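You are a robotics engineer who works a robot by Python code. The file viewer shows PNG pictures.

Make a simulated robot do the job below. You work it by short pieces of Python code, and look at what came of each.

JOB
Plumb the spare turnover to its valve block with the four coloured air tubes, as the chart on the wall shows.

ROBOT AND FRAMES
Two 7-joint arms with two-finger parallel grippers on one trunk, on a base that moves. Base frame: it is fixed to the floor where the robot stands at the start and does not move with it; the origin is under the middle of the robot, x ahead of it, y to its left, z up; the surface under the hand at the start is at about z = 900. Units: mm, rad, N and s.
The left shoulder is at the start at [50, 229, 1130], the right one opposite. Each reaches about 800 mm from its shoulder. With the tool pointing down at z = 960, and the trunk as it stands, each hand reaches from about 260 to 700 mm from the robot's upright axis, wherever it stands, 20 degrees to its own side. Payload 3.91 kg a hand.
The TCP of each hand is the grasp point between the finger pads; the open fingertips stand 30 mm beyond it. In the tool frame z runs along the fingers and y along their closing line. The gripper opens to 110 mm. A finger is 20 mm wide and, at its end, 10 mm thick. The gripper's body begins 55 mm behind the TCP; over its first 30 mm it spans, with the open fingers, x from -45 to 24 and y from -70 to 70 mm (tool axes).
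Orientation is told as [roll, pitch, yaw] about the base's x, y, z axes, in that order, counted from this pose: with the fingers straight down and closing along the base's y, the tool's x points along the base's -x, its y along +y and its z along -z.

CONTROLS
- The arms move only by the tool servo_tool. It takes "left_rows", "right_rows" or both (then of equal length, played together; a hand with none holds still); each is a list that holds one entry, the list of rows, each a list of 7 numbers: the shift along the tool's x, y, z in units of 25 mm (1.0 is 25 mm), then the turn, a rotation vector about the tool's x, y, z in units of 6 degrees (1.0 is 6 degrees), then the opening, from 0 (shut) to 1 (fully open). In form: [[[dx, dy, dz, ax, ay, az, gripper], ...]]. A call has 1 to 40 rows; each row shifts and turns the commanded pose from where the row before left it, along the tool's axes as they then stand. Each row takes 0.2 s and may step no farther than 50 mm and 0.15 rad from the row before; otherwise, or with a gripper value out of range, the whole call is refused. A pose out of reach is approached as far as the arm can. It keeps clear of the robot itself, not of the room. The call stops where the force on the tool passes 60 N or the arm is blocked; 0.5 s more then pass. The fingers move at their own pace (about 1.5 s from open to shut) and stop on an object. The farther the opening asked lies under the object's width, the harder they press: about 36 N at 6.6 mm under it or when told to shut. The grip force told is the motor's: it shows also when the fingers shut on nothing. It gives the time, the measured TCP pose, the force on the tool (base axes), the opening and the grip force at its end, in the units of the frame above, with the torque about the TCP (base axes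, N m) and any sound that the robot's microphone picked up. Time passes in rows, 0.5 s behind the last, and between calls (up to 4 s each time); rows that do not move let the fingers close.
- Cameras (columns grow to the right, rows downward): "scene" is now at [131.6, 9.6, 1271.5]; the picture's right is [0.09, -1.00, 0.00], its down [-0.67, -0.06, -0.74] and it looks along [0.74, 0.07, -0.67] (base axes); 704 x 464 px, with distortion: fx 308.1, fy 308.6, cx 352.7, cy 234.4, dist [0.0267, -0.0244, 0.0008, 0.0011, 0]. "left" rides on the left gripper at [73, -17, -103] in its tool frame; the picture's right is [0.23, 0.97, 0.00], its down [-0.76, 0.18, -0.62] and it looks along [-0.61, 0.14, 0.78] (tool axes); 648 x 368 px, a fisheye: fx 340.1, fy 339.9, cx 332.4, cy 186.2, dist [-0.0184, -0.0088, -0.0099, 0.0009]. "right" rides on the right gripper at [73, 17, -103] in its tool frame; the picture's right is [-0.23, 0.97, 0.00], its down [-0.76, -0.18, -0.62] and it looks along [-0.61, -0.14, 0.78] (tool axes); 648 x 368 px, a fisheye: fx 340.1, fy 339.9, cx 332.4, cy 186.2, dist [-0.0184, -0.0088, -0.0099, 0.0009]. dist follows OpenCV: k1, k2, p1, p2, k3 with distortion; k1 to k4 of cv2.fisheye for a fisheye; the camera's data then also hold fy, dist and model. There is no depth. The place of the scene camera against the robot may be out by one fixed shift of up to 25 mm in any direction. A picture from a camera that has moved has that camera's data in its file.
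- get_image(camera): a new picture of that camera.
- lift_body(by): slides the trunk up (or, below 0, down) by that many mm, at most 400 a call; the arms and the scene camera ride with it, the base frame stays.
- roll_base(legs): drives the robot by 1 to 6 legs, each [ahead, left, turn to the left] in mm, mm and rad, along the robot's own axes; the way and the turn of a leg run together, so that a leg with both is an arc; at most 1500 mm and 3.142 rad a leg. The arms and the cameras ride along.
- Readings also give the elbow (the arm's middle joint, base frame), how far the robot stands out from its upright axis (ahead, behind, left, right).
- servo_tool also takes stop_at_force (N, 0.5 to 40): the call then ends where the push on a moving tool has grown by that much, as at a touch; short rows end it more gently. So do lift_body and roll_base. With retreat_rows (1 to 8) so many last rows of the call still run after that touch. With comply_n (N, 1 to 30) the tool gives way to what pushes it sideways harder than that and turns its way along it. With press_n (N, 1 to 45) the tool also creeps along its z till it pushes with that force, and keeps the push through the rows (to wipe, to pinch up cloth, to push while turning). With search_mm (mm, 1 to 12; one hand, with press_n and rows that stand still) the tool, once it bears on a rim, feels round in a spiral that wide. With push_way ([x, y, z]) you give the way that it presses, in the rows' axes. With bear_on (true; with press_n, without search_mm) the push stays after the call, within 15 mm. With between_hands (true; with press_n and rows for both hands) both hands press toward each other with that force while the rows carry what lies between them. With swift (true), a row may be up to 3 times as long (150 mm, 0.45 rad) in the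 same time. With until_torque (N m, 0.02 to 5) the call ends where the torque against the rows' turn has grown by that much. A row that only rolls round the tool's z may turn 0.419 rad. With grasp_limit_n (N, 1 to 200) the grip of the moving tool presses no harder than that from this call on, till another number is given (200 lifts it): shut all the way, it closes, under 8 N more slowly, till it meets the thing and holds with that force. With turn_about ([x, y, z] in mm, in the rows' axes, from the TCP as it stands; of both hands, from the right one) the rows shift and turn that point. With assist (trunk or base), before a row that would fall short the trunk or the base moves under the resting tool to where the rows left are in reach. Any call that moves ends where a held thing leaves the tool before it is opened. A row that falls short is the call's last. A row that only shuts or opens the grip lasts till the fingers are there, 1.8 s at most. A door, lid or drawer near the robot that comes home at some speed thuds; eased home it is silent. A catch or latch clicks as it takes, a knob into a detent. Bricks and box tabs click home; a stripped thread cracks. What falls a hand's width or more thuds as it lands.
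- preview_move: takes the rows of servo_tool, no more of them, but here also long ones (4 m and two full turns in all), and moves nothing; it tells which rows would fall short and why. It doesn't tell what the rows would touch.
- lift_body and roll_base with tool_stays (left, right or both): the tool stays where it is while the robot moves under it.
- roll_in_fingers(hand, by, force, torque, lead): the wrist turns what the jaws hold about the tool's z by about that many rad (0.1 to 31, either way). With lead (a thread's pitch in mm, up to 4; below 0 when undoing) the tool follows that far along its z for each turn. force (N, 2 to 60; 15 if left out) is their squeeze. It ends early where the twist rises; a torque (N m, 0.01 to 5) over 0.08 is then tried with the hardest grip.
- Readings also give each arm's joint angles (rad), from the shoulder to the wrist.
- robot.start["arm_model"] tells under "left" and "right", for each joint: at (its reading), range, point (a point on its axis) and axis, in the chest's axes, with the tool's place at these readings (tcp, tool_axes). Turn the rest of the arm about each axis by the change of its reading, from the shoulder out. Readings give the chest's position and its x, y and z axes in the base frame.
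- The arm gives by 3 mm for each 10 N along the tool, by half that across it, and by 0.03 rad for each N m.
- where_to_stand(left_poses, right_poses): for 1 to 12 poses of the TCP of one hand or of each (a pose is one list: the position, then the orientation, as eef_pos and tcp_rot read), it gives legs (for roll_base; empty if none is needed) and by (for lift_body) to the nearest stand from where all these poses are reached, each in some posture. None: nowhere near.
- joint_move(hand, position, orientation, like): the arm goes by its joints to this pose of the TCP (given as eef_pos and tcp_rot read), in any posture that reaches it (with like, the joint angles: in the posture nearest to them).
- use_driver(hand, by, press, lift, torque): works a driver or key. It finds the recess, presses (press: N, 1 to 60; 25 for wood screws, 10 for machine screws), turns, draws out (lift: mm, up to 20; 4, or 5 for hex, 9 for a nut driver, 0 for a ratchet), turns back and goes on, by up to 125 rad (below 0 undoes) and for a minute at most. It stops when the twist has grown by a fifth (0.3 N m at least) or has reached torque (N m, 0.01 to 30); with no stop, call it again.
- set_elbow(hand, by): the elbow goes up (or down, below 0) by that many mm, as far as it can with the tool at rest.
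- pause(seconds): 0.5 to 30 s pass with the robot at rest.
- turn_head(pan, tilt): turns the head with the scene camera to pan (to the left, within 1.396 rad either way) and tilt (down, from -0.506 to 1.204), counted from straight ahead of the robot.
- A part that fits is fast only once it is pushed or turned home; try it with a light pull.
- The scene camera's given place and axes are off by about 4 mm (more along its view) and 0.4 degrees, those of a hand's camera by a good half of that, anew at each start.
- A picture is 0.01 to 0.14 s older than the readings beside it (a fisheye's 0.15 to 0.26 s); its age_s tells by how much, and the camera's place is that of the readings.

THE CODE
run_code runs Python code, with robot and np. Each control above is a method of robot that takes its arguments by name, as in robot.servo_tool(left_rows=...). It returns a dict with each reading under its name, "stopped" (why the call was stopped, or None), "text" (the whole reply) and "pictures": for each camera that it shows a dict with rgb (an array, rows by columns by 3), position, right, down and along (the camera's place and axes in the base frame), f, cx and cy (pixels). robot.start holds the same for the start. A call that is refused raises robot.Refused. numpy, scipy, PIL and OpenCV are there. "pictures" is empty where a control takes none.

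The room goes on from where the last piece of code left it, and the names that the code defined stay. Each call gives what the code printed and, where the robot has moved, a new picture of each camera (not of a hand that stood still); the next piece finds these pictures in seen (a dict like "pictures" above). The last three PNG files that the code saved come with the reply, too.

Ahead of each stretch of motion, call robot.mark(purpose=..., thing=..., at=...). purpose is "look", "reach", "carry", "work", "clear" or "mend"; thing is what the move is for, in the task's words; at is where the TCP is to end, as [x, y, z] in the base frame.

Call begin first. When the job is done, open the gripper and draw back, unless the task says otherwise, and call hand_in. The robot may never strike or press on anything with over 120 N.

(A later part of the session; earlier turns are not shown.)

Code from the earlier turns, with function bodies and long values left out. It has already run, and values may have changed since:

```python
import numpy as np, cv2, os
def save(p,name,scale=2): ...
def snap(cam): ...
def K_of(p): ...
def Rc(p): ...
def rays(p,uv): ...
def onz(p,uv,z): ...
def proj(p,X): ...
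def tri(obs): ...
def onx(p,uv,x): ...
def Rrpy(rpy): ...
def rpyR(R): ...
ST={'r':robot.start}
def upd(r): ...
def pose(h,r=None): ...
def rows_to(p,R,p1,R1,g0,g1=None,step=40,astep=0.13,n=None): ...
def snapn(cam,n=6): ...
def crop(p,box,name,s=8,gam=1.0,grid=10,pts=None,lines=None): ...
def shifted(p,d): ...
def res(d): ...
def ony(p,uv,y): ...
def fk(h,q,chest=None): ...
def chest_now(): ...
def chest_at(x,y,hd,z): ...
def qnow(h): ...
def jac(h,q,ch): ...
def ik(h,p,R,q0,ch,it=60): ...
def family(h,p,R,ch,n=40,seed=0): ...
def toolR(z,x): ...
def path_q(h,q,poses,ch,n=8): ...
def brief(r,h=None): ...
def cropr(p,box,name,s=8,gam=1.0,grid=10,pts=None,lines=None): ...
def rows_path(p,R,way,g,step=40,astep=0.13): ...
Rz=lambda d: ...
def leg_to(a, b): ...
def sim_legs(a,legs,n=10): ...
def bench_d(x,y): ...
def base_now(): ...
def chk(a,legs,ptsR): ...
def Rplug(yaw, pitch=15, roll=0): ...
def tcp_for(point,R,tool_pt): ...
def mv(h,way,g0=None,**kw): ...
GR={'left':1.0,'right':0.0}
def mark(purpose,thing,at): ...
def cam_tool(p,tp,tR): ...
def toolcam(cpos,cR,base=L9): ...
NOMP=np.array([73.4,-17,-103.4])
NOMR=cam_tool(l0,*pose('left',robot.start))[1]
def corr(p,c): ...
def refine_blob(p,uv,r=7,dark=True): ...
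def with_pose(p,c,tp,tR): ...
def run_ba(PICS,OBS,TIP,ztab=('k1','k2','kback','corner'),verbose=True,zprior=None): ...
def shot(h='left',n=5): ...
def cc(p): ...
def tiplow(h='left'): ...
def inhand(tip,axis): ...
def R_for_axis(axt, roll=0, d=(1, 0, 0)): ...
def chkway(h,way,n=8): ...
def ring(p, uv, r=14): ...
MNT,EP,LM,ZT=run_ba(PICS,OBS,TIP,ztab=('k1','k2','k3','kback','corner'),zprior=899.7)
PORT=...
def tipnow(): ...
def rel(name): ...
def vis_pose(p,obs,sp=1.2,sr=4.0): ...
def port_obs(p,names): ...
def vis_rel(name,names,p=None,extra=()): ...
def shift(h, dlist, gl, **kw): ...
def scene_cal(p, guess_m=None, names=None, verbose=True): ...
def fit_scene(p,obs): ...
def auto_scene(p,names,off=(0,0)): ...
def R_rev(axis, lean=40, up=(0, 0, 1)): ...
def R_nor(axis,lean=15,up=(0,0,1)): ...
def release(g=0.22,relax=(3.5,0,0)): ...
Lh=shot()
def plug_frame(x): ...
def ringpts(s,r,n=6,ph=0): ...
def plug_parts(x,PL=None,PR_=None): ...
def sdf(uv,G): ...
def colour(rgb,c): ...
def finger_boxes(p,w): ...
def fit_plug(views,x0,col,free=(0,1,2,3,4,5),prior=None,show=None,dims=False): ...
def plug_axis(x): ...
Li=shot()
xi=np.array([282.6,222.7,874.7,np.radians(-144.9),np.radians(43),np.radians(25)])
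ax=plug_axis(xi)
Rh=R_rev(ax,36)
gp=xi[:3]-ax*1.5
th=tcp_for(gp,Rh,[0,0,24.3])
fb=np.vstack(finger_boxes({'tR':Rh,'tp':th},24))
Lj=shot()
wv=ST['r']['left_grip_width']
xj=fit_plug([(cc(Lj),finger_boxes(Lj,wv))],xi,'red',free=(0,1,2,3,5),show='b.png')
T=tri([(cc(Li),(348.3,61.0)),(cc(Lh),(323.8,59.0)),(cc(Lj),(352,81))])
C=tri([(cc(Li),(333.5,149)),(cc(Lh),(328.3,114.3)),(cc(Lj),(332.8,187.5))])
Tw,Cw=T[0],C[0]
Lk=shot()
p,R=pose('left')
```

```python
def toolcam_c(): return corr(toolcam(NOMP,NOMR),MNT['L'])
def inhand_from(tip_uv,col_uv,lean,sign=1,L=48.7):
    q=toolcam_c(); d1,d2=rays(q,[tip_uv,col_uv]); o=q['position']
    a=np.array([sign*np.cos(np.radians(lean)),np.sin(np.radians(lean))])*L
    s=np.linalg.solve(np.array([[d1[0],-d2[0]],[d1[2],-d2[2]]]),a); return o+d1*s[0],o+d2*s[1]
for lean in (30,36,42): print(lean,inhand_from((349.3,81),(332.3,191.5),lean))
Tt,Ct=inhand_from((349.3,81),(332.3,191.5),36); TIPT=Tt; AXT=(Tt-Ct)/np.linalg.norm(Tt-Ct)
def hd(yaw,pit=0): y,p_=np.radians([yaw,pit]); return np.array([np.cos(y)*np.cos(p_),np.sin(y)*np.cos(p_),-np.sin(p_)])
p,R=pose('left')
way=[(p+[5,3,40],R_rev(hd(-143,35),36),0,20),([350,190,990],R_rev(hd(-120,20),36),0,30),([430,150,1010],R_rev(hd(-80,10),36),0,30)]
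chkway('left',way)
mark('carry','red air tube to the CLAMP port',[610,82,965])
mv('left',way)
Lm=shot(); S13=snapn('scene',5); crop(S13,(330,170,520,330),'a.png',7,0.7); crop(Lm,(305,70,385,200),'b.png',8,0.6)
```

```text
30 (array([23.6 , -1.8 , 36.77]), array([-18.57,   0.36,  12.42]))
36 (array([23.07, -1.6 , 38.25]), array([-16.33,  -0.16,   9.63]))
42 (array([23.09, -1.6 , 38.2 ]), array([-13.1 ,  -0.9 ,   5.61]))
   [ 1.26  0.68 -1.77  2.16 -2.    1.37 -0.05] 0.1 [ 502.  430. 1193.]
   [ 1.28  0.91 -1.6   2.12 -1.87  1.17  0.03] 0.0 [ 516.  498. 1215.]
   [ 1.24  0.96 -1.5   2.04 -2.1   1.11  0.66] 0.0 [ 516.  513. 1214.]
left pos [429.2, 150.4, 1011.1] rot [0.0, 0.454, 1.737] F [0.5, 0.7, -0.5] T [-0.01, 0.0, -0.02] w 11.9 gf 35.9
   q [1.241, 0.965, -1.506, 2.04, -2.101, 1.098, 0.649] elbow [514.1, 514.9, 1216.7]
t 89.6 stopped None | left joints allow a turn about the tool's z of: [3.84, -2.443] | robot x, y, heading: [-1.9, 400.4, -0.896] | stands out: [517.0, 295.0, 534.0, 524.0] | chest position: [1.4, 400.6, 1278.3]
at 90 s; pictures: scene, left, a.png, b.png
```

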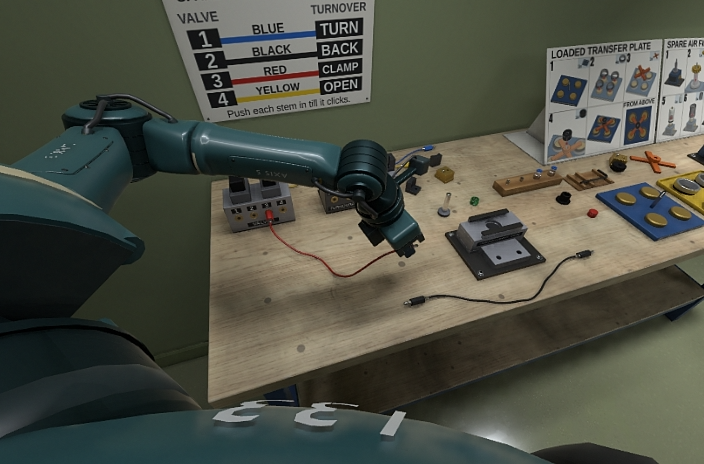

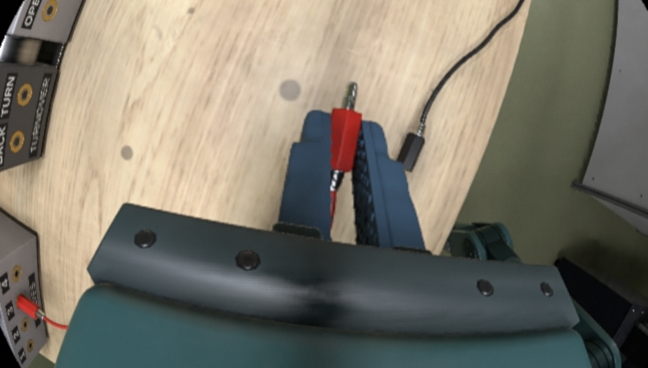

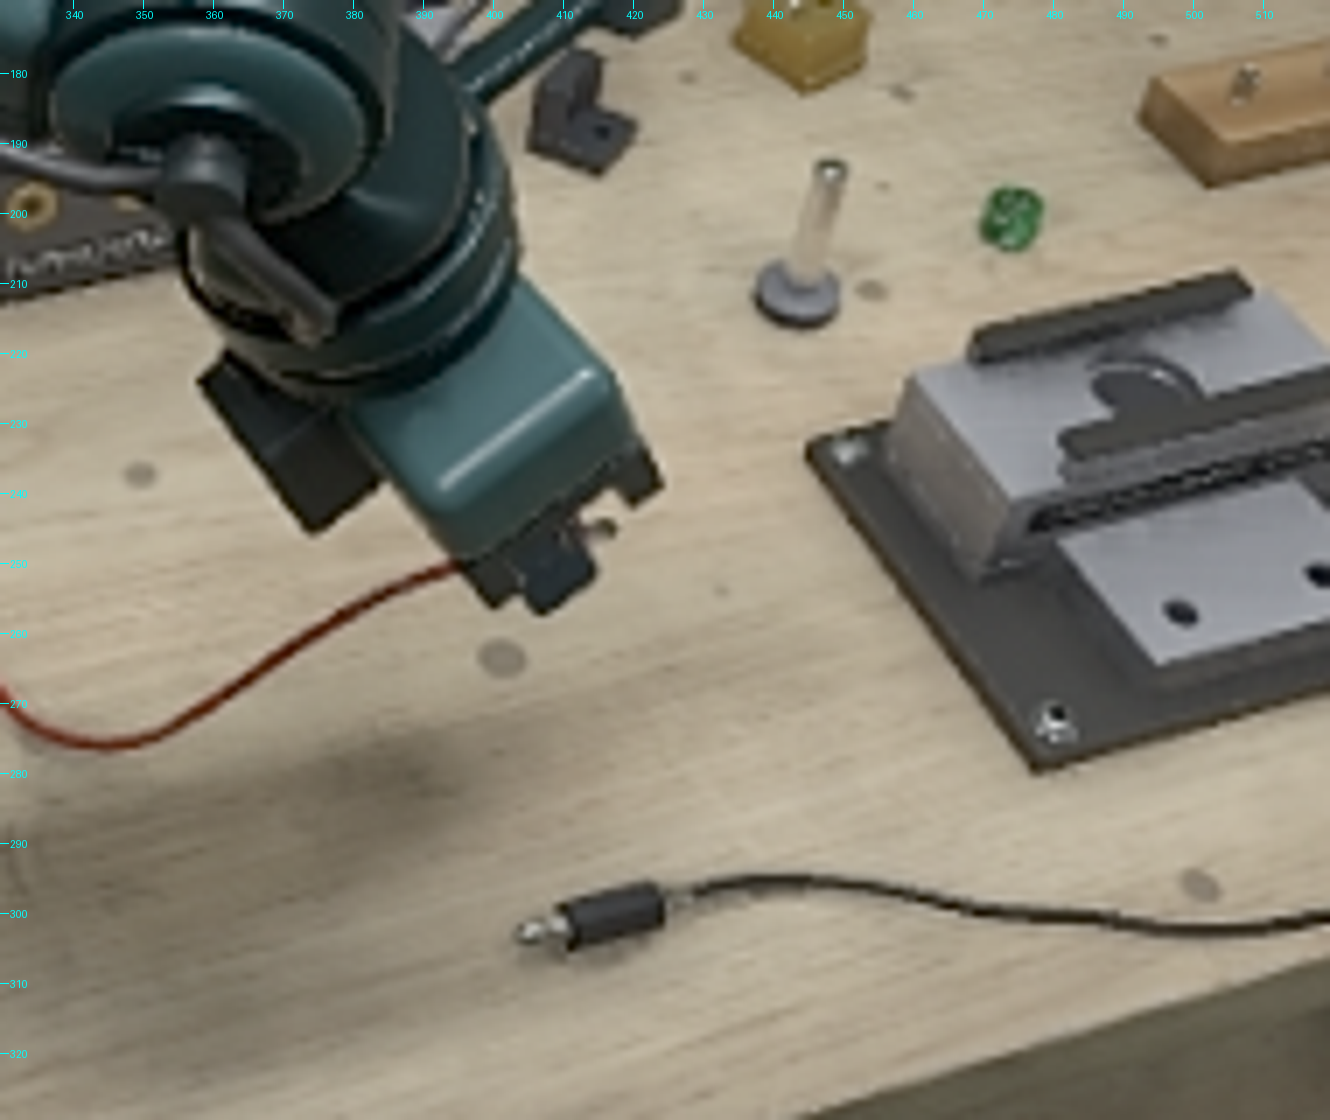

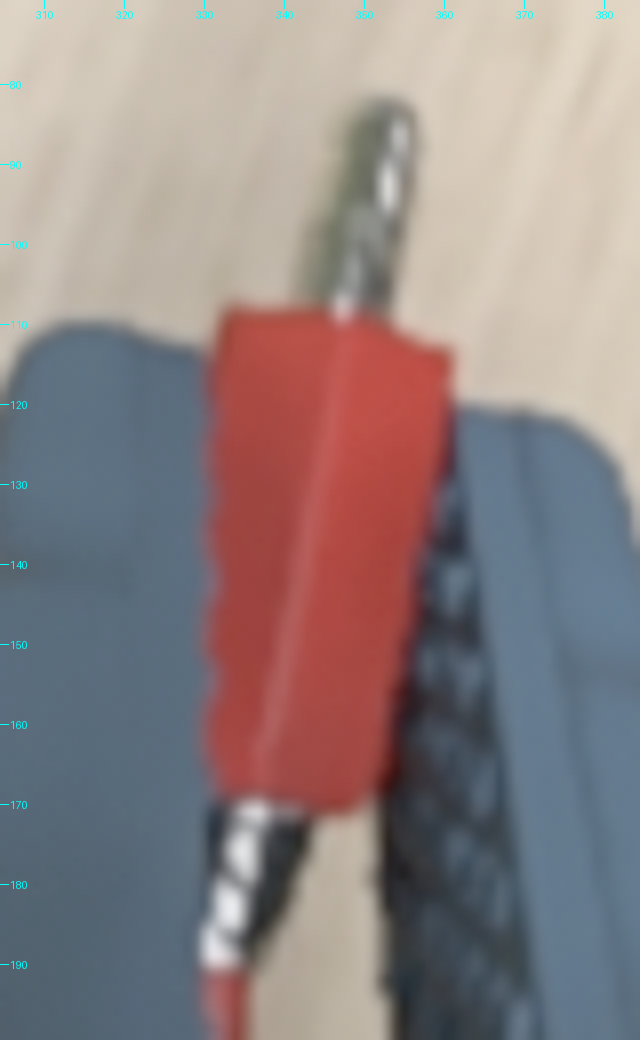

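```python
for lean in (30,36,42): print(lean,inhand_from((352.5,81.5),(332.7,190.5),lean))
LM['k4']=np.array([348.5,358.3,899.6])
Sq2=auto_scene(S13,['k1','k3','k4','k5','1','4','2'])
qv=vis_pose(Lm,[(LM['k3'],refine_blob(Lm,(126.5,152.5),12)),(LM['k5'],refine_blob(Lm,(290,90),18))]+port_obs(Lm,['TURN','BACK','OPEN']))
X,e=tri([(qv,(352.5,81.5)),(Sq2,(417.6,244.7))]); print(qv['tR'].T@(X-qv['tp']),e)
Tt,Ct=inhand_from((352.5,81.5),(332.7,190.5),36); TIPT=Tt*[1,0,1]; AXT=np.array([np.cos(np.radians(36)),0,np.sin(np.radians(36))])
RI=R_rev([1,0,0],36); t1=tcp_for(PORT['CLAMP']+[-22,0,0],RI,TIPT)
way=[([510,105,995],R_rev(hd(-35,3),36),0,30),(t1,RI,0,20)]
chkway('left',way)
mark('carry','red air tube to the CLAMP port',t1)
mv('left',way); rel('CLAMP')
Ln=shot(); save(Ln,'a.png',2.4)
```

```text
30 (array([23.3 , -0.23, 37.89]), array([-18.87,   0.61,  13.54]))
36 (array([22.79, -0.02, 39.33]), array([-16.61,   0.09,  10.71]))
42 (array([22.82, -0.04, 39.23]), array([-13.37,  -0.67,   6.64]))
scene fix [-0.8   5.24 -0.13  0.98 -4.03  2.22] res [ 0.1  0.3  0.1 10.7  0.1  0.2  0.1]
pose fix [ 1.85 -0.05 -1.9   2.7   0.79  7.1 ] res 0.78
[21.42 -0.23 41.  ] [0.9, 0.9]
   [ 1.19  0.74 -1.46  1.75 -2.44  1.34  1.39] 0.0 [ 504.  452. 1189.]
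   [ 1.18  0.48 -1.42  1.19 -2.52  1.46  1.7 ] 0.0 [ 473.  377. 1171.]
left pos [594.2, 80.4, 963.6] rot [-0.007, 0.627, -3.14] F [0.1, -0.3, 0.4] T [-0.01, 0.0, -0.02] w 11.8 gf 35.9
   q [1.173, 0.466, -1.407, 1.175, -2.522, 1.47, 1.684] elbow [473.8, 373.8, 1169.0]
t 92.6 stopped None | left joints allow a turn about the tool's z of: [4.887, -1.396] | robot x, y, heading: [-1.9, 400.4, -0.896] | stands out: [657.0, 295.0, 418.0, 523.0] | chest position: [2.0, 401.4, 1278.1]
tip-port [-20.07  -1.16   0.12] axis [ 1.    0.01 -0.  ]
at 93 s; pictures: scene, left, a.png
```

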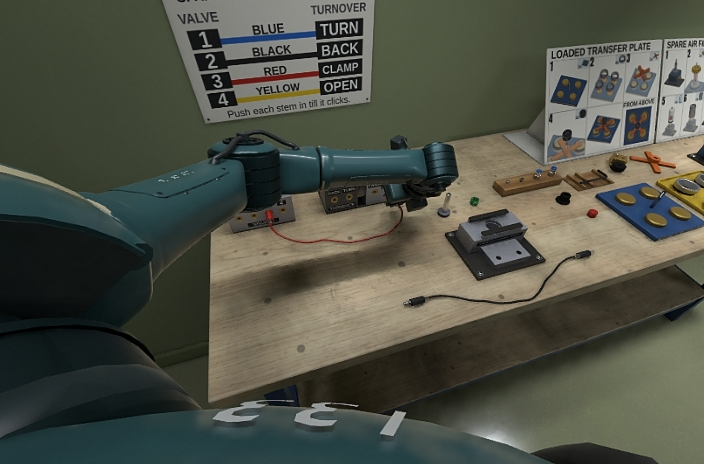

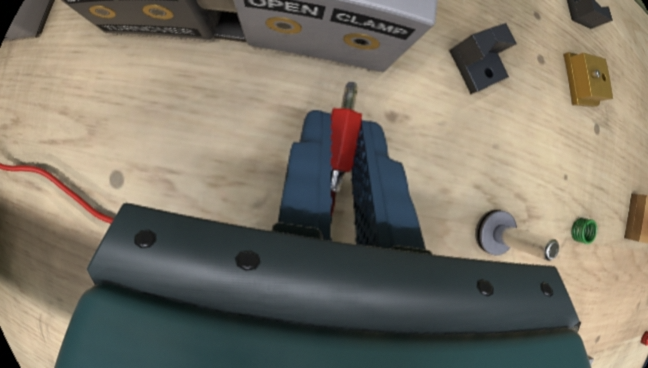

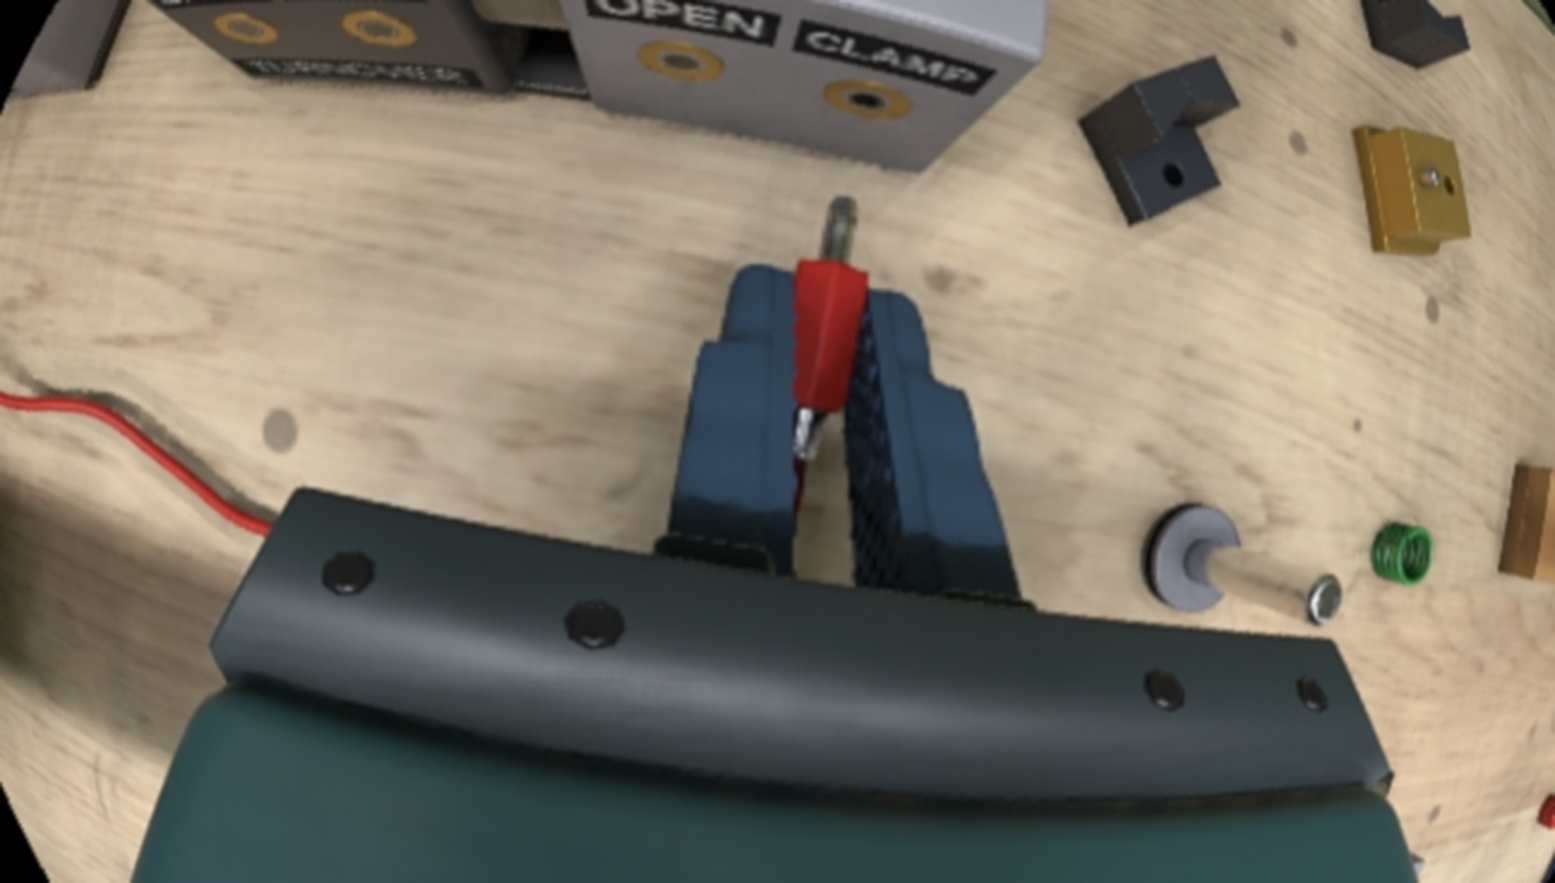

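```python
Ln=shot()
ob=port_obs(Ln,['BACK','TURN','OPEN','CLAMP']); print([np.round(b,1) for a,b in ob])
k3o=(LM['k3'],refine_blob(Ln,(116.5,179),13))
q=vis_pose(Ln,ob+[k3o]); print((proj(q,[a for a,b in ob+[k3o]])-np.array([b for a,b in ob+[k3o]])).round(2))
crop(Ln,(305,20,395,200),'a.png',6,0.7,pts=proj(q,[PORT['CLAMP'],q['tp']+q['tR']@TIPT]))
qt=toolcam_c(); dray=rays(qt,[(351.7,81.7)])[0]; TIPT=qt['position']+dray*(40.2-qt['position'][2])/dray[2]; print(TIPT)
d=q['tp']+q['tR']@TIPT-PORT['CLAMP']; print(d)
p,R=pose('left'); t2=p-d+[-3.5,0,0]
mark('carry','red air tube to the CLAMP port',t2)
mv('left',[(t2,R,0,6)]); rel('CLAMP')
Lo=shot(); crop(Lo,(305,40,395,130),'b.png',10,0.7)
```

```text
skip BACK [99. 12.] [102.  11.] [101.   0.]
skip TURN [154.  12.] [157.  12.] [159.  26.]
[array([283.2,  25.2]), array([360.8,  41.2])]
pose fix [ 0.11  1.56 -0.52 -1.28 -1.52 -0.92] res 0.36
[[-0.36 -0.07]
 [ 0.16  0.13]
 [ 0.12 -0.12]]
[22.3  -0.21 40.2 ]
[-19.82   0.55  -1.33]
left pos [611.7, 80.2, 965.1] rot [-0.007, 0.627, -3.141] F [-0.4, 0.2, -0.2] T [0.01, 0.04, -0.03] w 11.8 gf 36.1
   q [1.18, 0.466, -1.401, 1.124, -2.515, 1.435, 1.646] elbow [473.6, 373.2, 1171.1]
t 93.7 stopped None | left joints allow a turn about the tool's z of: [4.887, -1.571] | robot x, y, heading: [-1.9, 400.4, -0.896] | stands out: [667.0, 295.0, 418.0, 524.0] | chest position: [2.0, 401.2, 1278.1]
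tip-port [-2.46 -1.18  0.63] axis [ 1.    0.01 -0.  ]
at 94 s; pictures: scene, left, a.png, b.png
```

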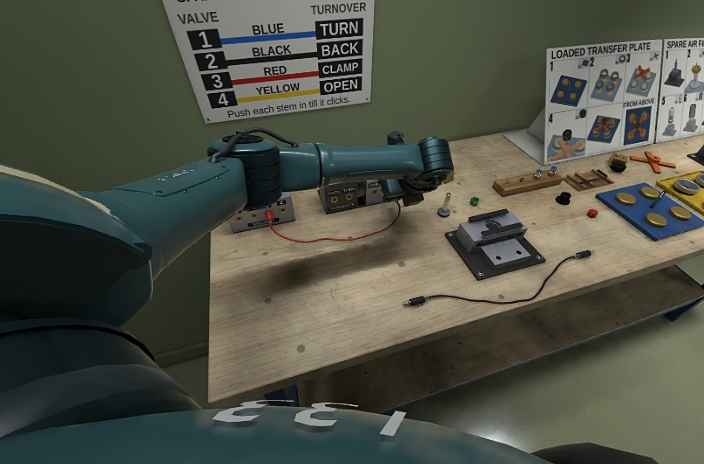

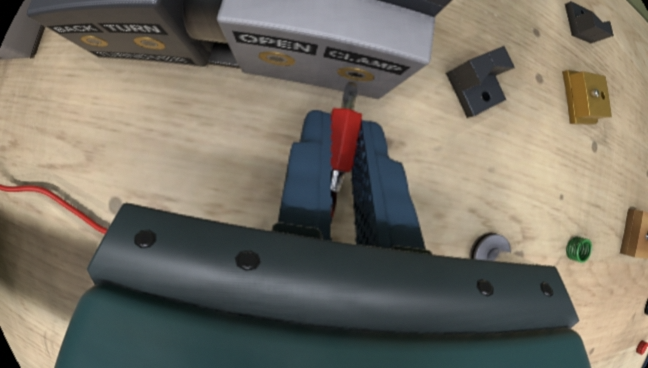

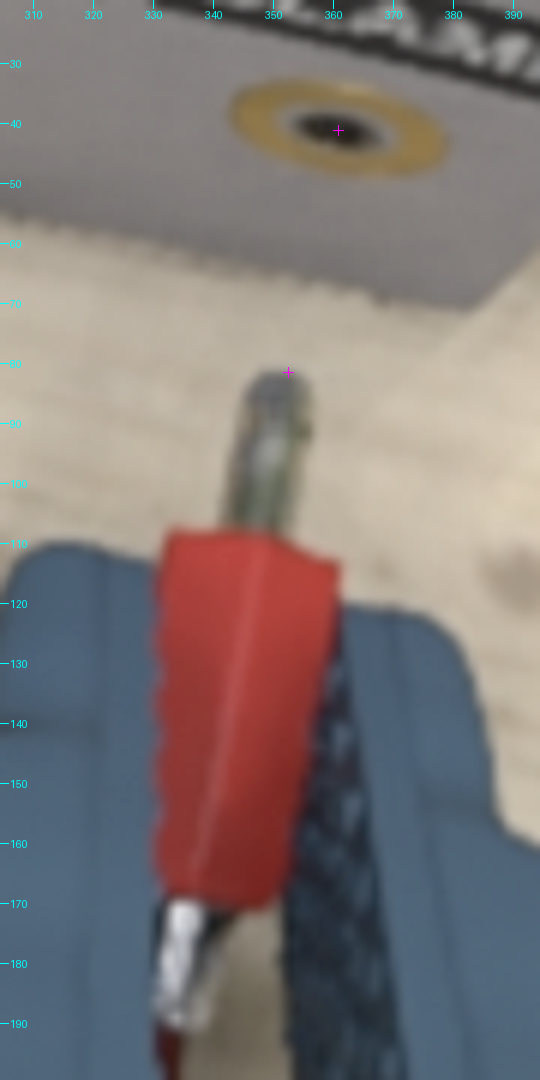

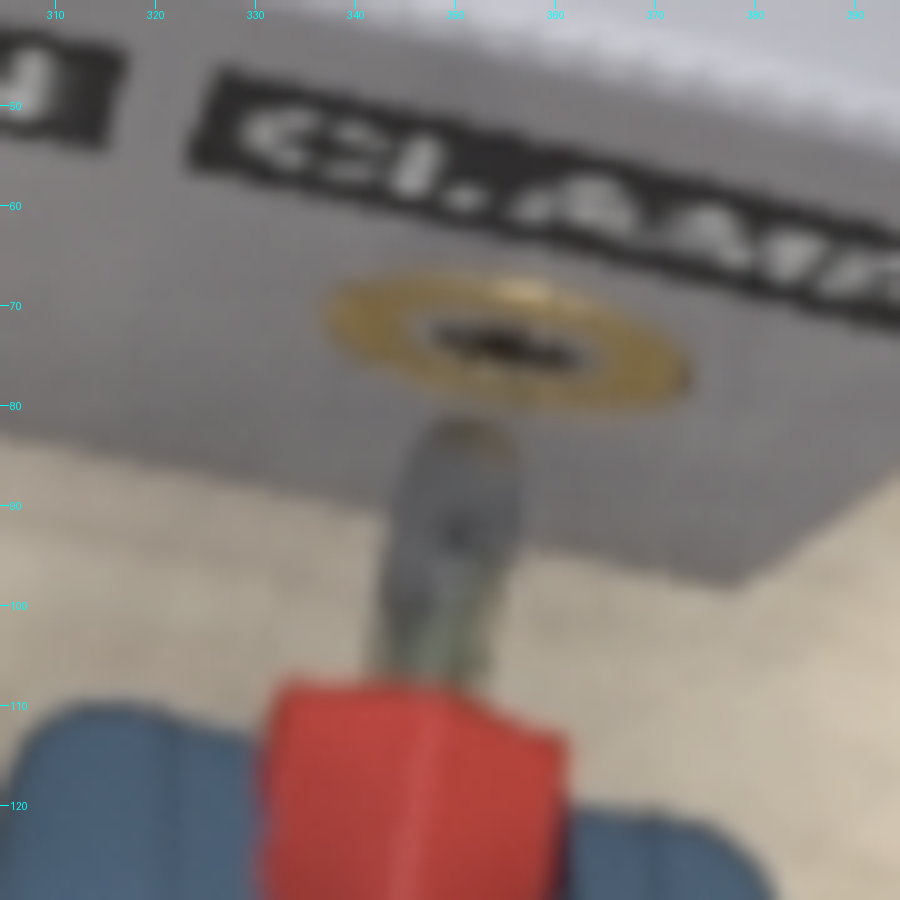

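```python
def port_obs(p,names,guess=None):
    q=guess or cc(p); out=[]
    for n in names:
        uv=proj(q,[PORT[n]])[0]; d=np.linalg.norm(PORT[n]-q['position']); r_=int(340*9.5/d)+4
        a_=ring(p,uv,r_); a_=ring(p,a_,r_-2); b_=refine_blob(p,a_,3)
        if np.hypot(*(np.array(a_)-b_))<1.3: out.append((PORT[n],(np.array(a_)+b_)/2))
        else: print('skip',n,np.round(uv),np.round(a_),np.round(b_))
    return out
d,q=vis_rel('CLAMP',['BACK','TURN','OPEN','CLAMP'],Lo)
def feed(d,thing,f=6):
    p,R=pose('left'); x0=p[0]
    mark('work',thing,p+[14-d[0],-d[1],-d[2]])
    r=mv('left',[(p+[min(1.0,-d[0]-2),-d[1],-d[2]],R,0,3),(p+[13-d[0],-d[1],-d[2]],R,0,1.6)],stop_at_force=f)
    dep=pose('left')[0][0]-x0+d[0]; print('depth',round(dep,1)); return dep
def click(dep,extra=6.5,f=28):
    p,R=pose('left'); x0=p[0]
    r=mv('left',[(p+[14-dep+extra,0,0],R,0,1.3)],stop_at_force=f)
    print('depth',round(dep+pose('left')[0][0]-x0,1)); return 'snap' in r['text'] or 'click' in r['text']
def pullcheck(thing,n=11):
    mark('work',thing+', light pull check',pose('left')[0]+[-2,0,0])
    return shift('left',[[-n*.36,0,0],[-n*.28,0,0],[-n*.18,0,0],[-n*.18,0,0],[0,0,0],[0,0,0]],[0]*6)
dep=feed(d,'red air tube into the CLAMP port')
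if dep>5:
    ok=click(dep); print('click',ok)
Lp=shot(); crop(Lp,(305,60,395,200),'b.png',7,0.7)
```

```text
skip BACK [89. 43.] [508.  32.] [508.  33.]
pose fix [-1.65  2.25  0.19  0.77  0.12 -1.43] res 0.2
visual tip-port [-4.11  1.03  0.81] axis [ 1.  0. -0.]
left pos [616.4, 78.3, 965.2] rot [-0.005, 0.629, -3.139] F [-0.8, 0.2, 2.2] T [0.03, -0.05, 0.04] w 11.8 gf 36.3
   q [1.183, 0.456, -1.4, 1.087, -2.515, 1.415, 1.628] elbow [470.9, 369.8, 1172.3]
t 96.0 stopped stopped in row 9 (left hand): the force on the tool changed by as much as was asked; the commanded pose now lies on the row's line, as far along as the tool got | left joints allow a turn about the tool's z of: [4.887, -1.571] | robot x, y, heading: [-1.9, 400.4, -0.896] | stands out: [672.0, 295.0, 415.0, 524.0] | chest position: [1.7, 401.4, 1278.1] | stopped in row 9 (left hand): the force on the tool changed by as much as was asked; the commanded pose now lies on the row's line, as far along as the tool got
depth 0.6
at 96 s; pictures: scene, left, b.png
```

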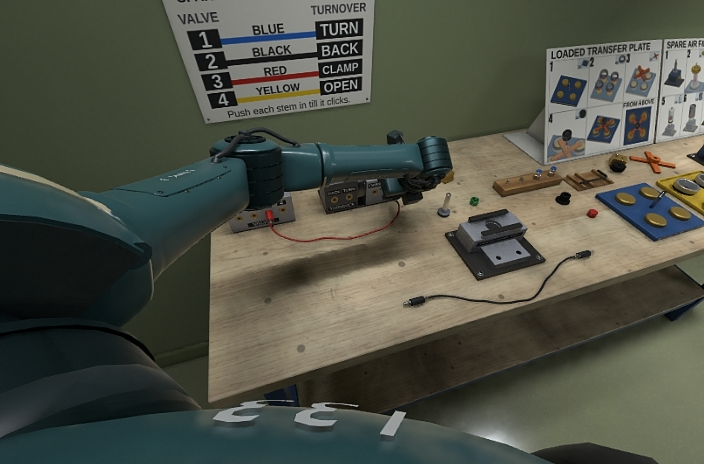

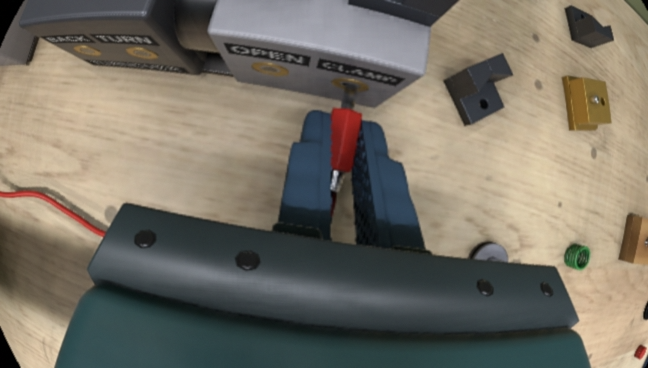

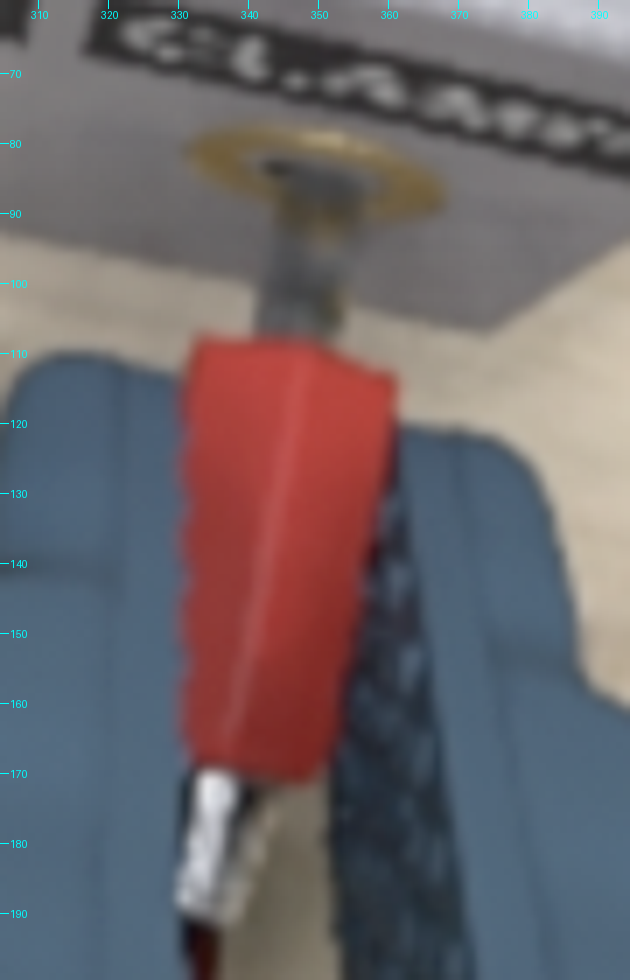

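```python
d,q=vis_rel('CLAMP',['TURN','OPEN'],Lp)
p,R=pose('left'); x0=p[0]
mark('work','red air tube into the CLAMP port',p+[14,0.5,1])
shift('left',[[-0.5,0.7,1.6]],[0])
def search(n=18,s=3,rows=3):
    r=upd(robot.servo_tool(left_rows=[[[0,0,0,0,0,0,0.0]]*rows],press_n=n,search_mm=s,push_way=[float(x) for x in AXT])); brief(r,'left'); return r
r=search()
Lq=shot(); d,q=vis_rel('CLAMP',['TURN','OPEN'],Lq); crop(Lq,(305,60,395,200),'b.png',7,0.7)
```

```text
pose fix [-0.42  2.79 -1.82 -0.55  0.53 -1.37] res 0.22
visual tip-port [ 1.85 -0.36 -1.03] axis [1. 0. 0.]
left pos [617.4, 79.9, 963.2] rot [-0.007, 0.626, 3.142] F [0.0, -0.6, -0.7] T [0.02, -0.01, 0.01] w 11.8 gf 35.9
   q [1.183, 0.461, -1.4, 1.094, -2.512, 1.417, 1.627] elbow [472.0, 372.6, 1172.5]
t 96.4 stopped None | left joints allow a turn about the tool's z of: [4.887, -1.571] | robot x, y, heading: [-1.9, 400.3, -0.896] | stands out: [671.0, 295.0, 417.0, 523.0] | chest position: [2.2, 401.2, 1278.0]
left pos [630.1, 79.5, 966.1] rot [-0.021, 0.575, -3.134] F [-2.2, 0.1, -0.4] T [0.0, -0.02, -0.03] w 11.8 gf 36.1
   q [1.201, 0.435, -1.374, 0.993, -2.454, 1.4, 1.552] elbow [470.3, 362.6, 1176.5]
t 100.0 stopped stopped in row 3 (left hand): it sank and bears again, or is held from two sides; the commanded pose is now the measured one | left joints allow a turn about the tool's z of: [4.712, -1.571] | the left tool went since the first touch: [9.9, -0.7, 1.7] | robot x, y, heading: [-1.7, 400.4, -0.896] | stands out: [684.0, 295.0, 409.0, 524.0] | chest position: [1.8, 401.5, 1278.1] | heard: snap | stopped in row 3 (left hand): it sank and bears again, or is held from two sides; the commanded pose is now the measured one
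skip TURN [135.  77.] [78. 92.] [78. 88.]
skip OPEN [262.  96.] [431. 142.] [436. 143.]
Traceback (most recent call last):
  File "code56", line 9, in <module>
    Lq=shot(); d,q=vis_rel('CLAMP',['TURN','OPEN'],Lq); crop(Lq,(305,60,395,200),'b.png',7,0.7)
                   ~~~~~~~^^^^^^^^^^^^^^^^^^^^^^^^^^^^
  File "code39", line 18, in vis_rel
    p=p or shot(); ob=port_obs(p,names)+list(extra); q=vis_pose(p,ob)
                                                       ~~~~~~~~^^^^^^
  File "code39", line 7, in vis_pose
    s=least_squares(f,np.zeros(6),loss='soft_l1'); q=mk(s.x)
  File "code39", line 6, in f
    def f(e): return np.r_[((proj(mk(e),X)-U)/0.4).ravel(),e[:3]/sp,e[3:]/sr]
                             ~~~~~~~~~~~~~^~
ValueError: operands could not be broadcast together with shapes (0,2) (0,)
at 100 s; pictures: scene, left
```

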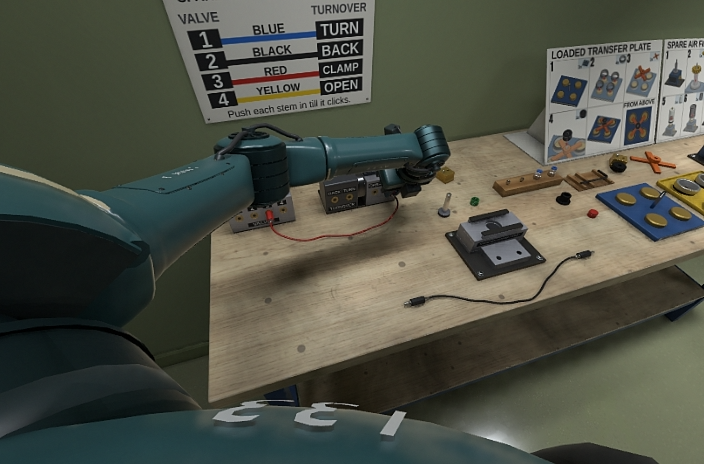

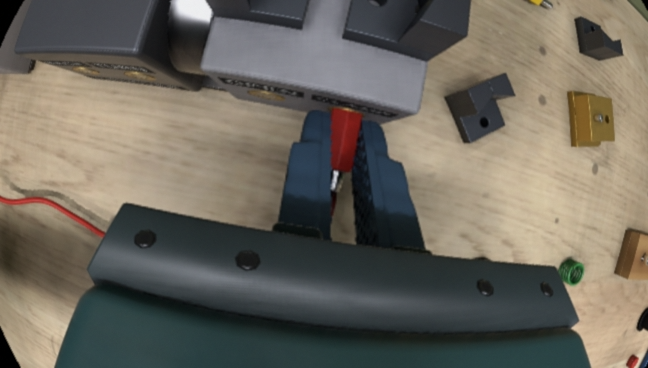

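```python
r=pullcheck('red air tube',5.5)
Lq2=shot(); crop(Lq2,(290,70,410,200),'b.png',7,0.7)
xb=np.array([372,131,905.9,np.pi/2,0,0])
xb=fit_plug([(cc(Lh),[]),(cc(Li),[]),(cc(Lj),[]),(qv,finger_boxes(qv,12))],xb,'black',free=(0,1,3),show='a.png')
```

```text
left pos [629.9, 79.7, 965.8] rot [-0.02, 0.584, -3.135] F [6.6, -2.6, -0.5] T [0.0, -0.2, -0.1] w 11.8 gf 35.8
   q [1.199, 0.443, -1.375, 1.011, -2.464, 1.403, 1.562] elbow [470.8, 366.3, 1176.5]
t 101.4 stopped None | left joints allow a turn about the tool's z of: [4.712, -1.571] | robot x, y, heading: [-1.8, 400.3, -0.896] | stands out: [683.0, 295.0, 411.0, 523.0] | chest position: [1.8, 399.6, 1278.1]
plug [367.62 134.39 905.9 ] yaw,pitch,roll [92.  0.  0.] cost 3471.4
at 101 s; pictures: scene, b.png
```

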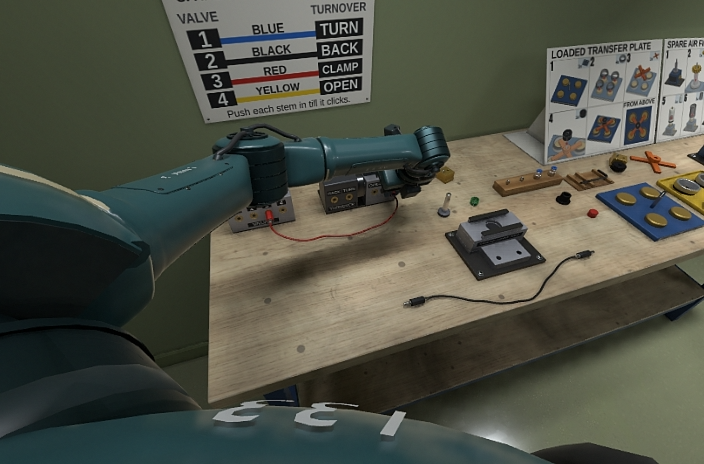

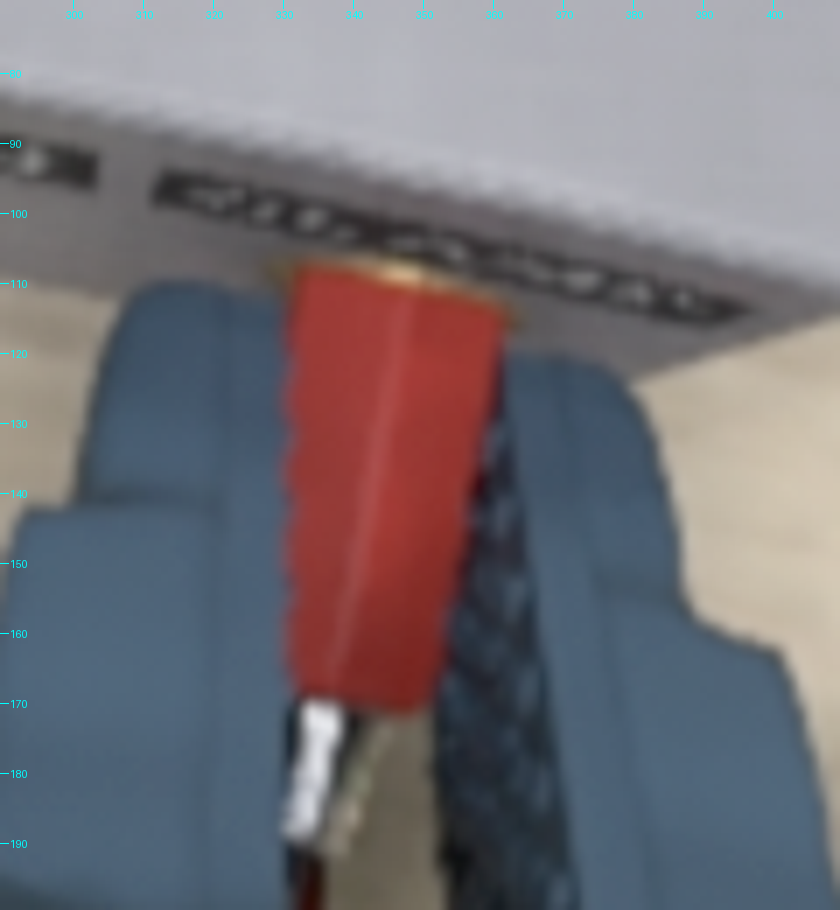

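```python
print('plate corners',onz(Sq2,[(477.5,279.8),(444.5,234.5),(544.5,259.5)],901))
p,R=pose('left')
mark('clear','red air tube at the CLAMP port',p+[-25,0,45])
r=upd(robot.servo_tool(left_rows=[release(0.24,(3,0,0))+rows_to(p,R,p+[-22,0,45],R,0.24,0.26,step=25)])); GR['left']=0.26; brief(r,'left')
ax=plug_axis(xb); Rb=R_nor(ax,15); tb=tcp_for(xb[:3]-ax*1.0,Rb,[0,0,26.7])
way=[([470,110,1040],Rplug(140,-5),0.28,35),(tb+[0,-5,32],Rb,0.28,25)]
chkway('left',way)
mark('reach','black air tube',tb)
mv('left',way)
Lr=shot(); S14=snapn('scene',3)
xb2=fit_plug([(cc(Lr),finger_boxes(Lr,31))],xb,'black',free=(0,1,3),show='a.png')
crop(S14,(220,170,460,290),'b.png',6,0.7)
```

```text
plate corners [[ 381.65   -0.43  901.  ]
 [ 512.23   -0.15  901.  ]
 [ 386.17 -161.99  901.  ]]
left pos [607.5, 78.0, 1012.2] rot [-0.024, 0.571, -3.136] F [0.1, -0.1, 0.6] T [0.02, 0.0, 0.05] w 28.8 gf 0.0
   q [1.251, 0.482, -1.351, 1.162, -2.426, 1.543, 1.583] elbow [479.4, 373.7, 1191.3]
t 103.1 stopped None | left joints allow a turn about the tool's z of: [4.712, -1.571] | robot x, y, heading: [-1.9, 400.4, -0.896] | stands out: [670.0, 295.0, 424.0, 523.0] | chest position: [1.0, 399.5, 1278.4]
   [ 1.23  0.64 -1.23  1.58 -1.92  1.65  1.06] 0.0 [ 498.  417. 1197.]
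   [ 1.18  0.41 -1.42  1.48 -1.82  1.76  0.42] 0.0 [ 462.  358. 1169.]
left pos [368.2, 121.7, 963.4] rot [-0.002, -0.262, 1.609] F [0.2, -0.6, -0.7] T [0.01, -0.03, -0.02] w 29.9 gf 0.0
   q [1.176, 0.405, -1.424, 1.475, -1.824, 1.765, 0.422] elbow [461.3, 359.0, 1171.9]
t 106.4 stopped None | left joints allow a turn about the tool's z of: [3.316, -2.618] | robot x, y, heading: [-1.9, 400.4, -0.896] | stands out: [563.0, 295.0, 398.0, 523.0] | chest position: [0.9, 399.6, 1278.4]
plug [369.07 133.41 905.9 ] yaw,pitch,roll [88.6  0.   0. ] cost 283.0
at 106 s; pictures: scene, left, a.png, b.png
```

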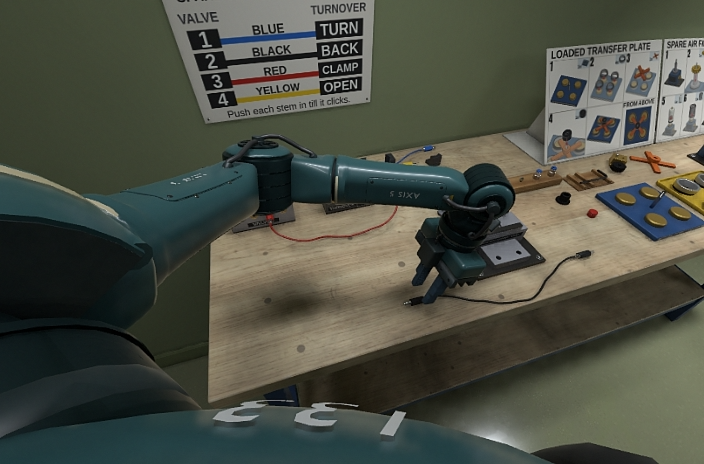

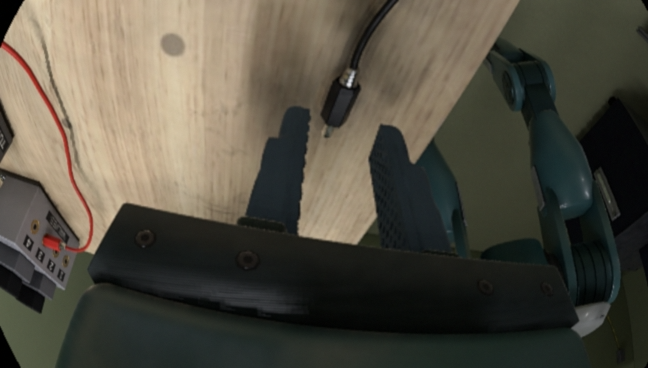

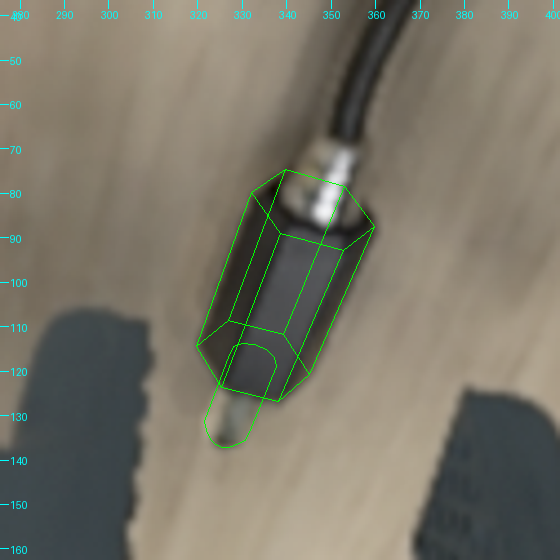

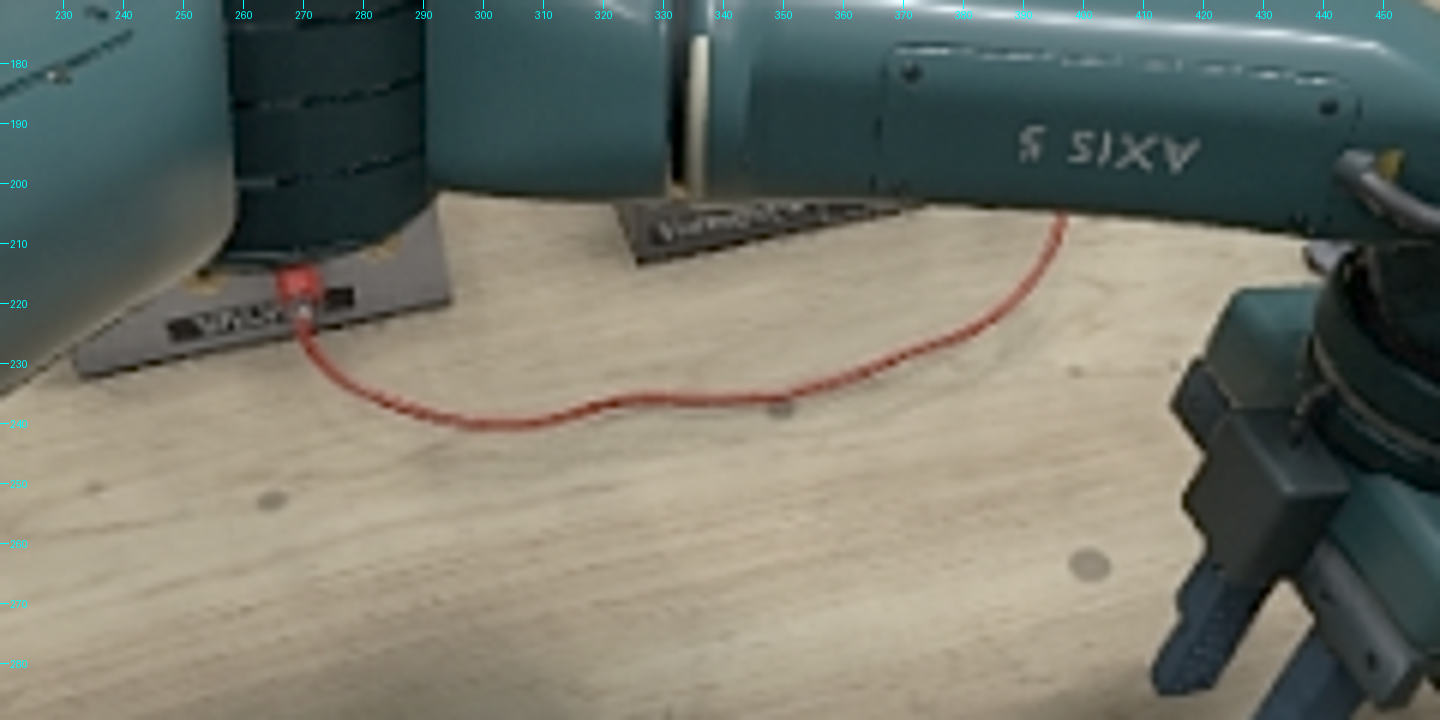

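```python
def grasp_table(x,Rt,col,thing,zg=26.7,back=1.0,g=0.26):
    ax=plug_axis(x); t=tcp_for(x[:3]-ax*back,Rt,[0,0,zg])
    mark('reach',thing,t)
    mv('left',[(t+[0,0,5],Rt,g,14)])
    p,R=pose('left')
    r=mv('left',[(t+[0,0,-4],Rt,g,1.3)],stop_at_force=3); print('tip z',round(tiplow(),1))
    P=shot(); xx=fit_plug([(cc(P),finger_boxes(P,ST['r']['left_grip_width']))],x,col,free=(0,1,3),show='a.png')
    p,R=pose('left'); print('centre in tool',R.T@(xx[:3]-p),'axis',np.round(R.T@plug_axis(xx),3))
    return P,xx
Rb=R_nor(plug_axis(xb2),15)
Ls,xb3=grasp_table(xb2,Rb,'black','black air tube')
```

```text
left pos [368.7, 126.0, 935.2] rot [0.002, -0.257, 1.546] F [-0.9, 0.5, -0.6] T [0.0, -0.01, 0.03] w 28.4 gf 0.1
   q [1.141, 0.408, -1.457, 1.463, -1.866, 1.709, 0.351] elbow [458.5, 364.5, 1158.1]
t 107.4 stopped None | left joints allow a turn about the tool's z of: [3.316, -2.793] | robot x, y, heading: [-1.9, 400.4, -0.896] | stands out: [557.0, 295.0, 398.0, 523.0] | chest position: [0.9, 399.6, 1278.4]
left pos [368.0, 124.9, 931.5] rot [0.0, -0.265, 1.546] F [0.3, 1.0, 0.3] T [0.03, -0.01, -0.01] w 28.4 gf 0.0
   q [1.138, 0.393, -1.464, 1.438, -1.869, 1.709, 0.346] elbow [456.1, 358.4, 1156.5]
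t 109.0 stopped stopped in row 6 (left hand): the force on the tool changed by as much as was asked; the commanded pose now lies on the row's line, as far along as the tool got | left joints allow a turn about the tool's z of: [3.316, -2.793] | robot x, y, heading: [-1.9, 400.4, -0.896] | stands out: [559.0, 295.0, 393.0, 523.0] | chest position: [0.9, 399.7, 1278.4] | stopped in row 6 (left hand): the force on the tool changed by as much as was asked; the commanded pose now lies on the row's line, as far along as the tool got
tip z 899.9
plug [369.63 133.41 905.9 ] yaw,pitch,roll [89.2  0.   0. ] cost 583.1 
centre in tool [-1.55 -1.42 26.95] axis [-0.96  0.01  0.26]
at 109 s; pictures: scene, left, a.png
```

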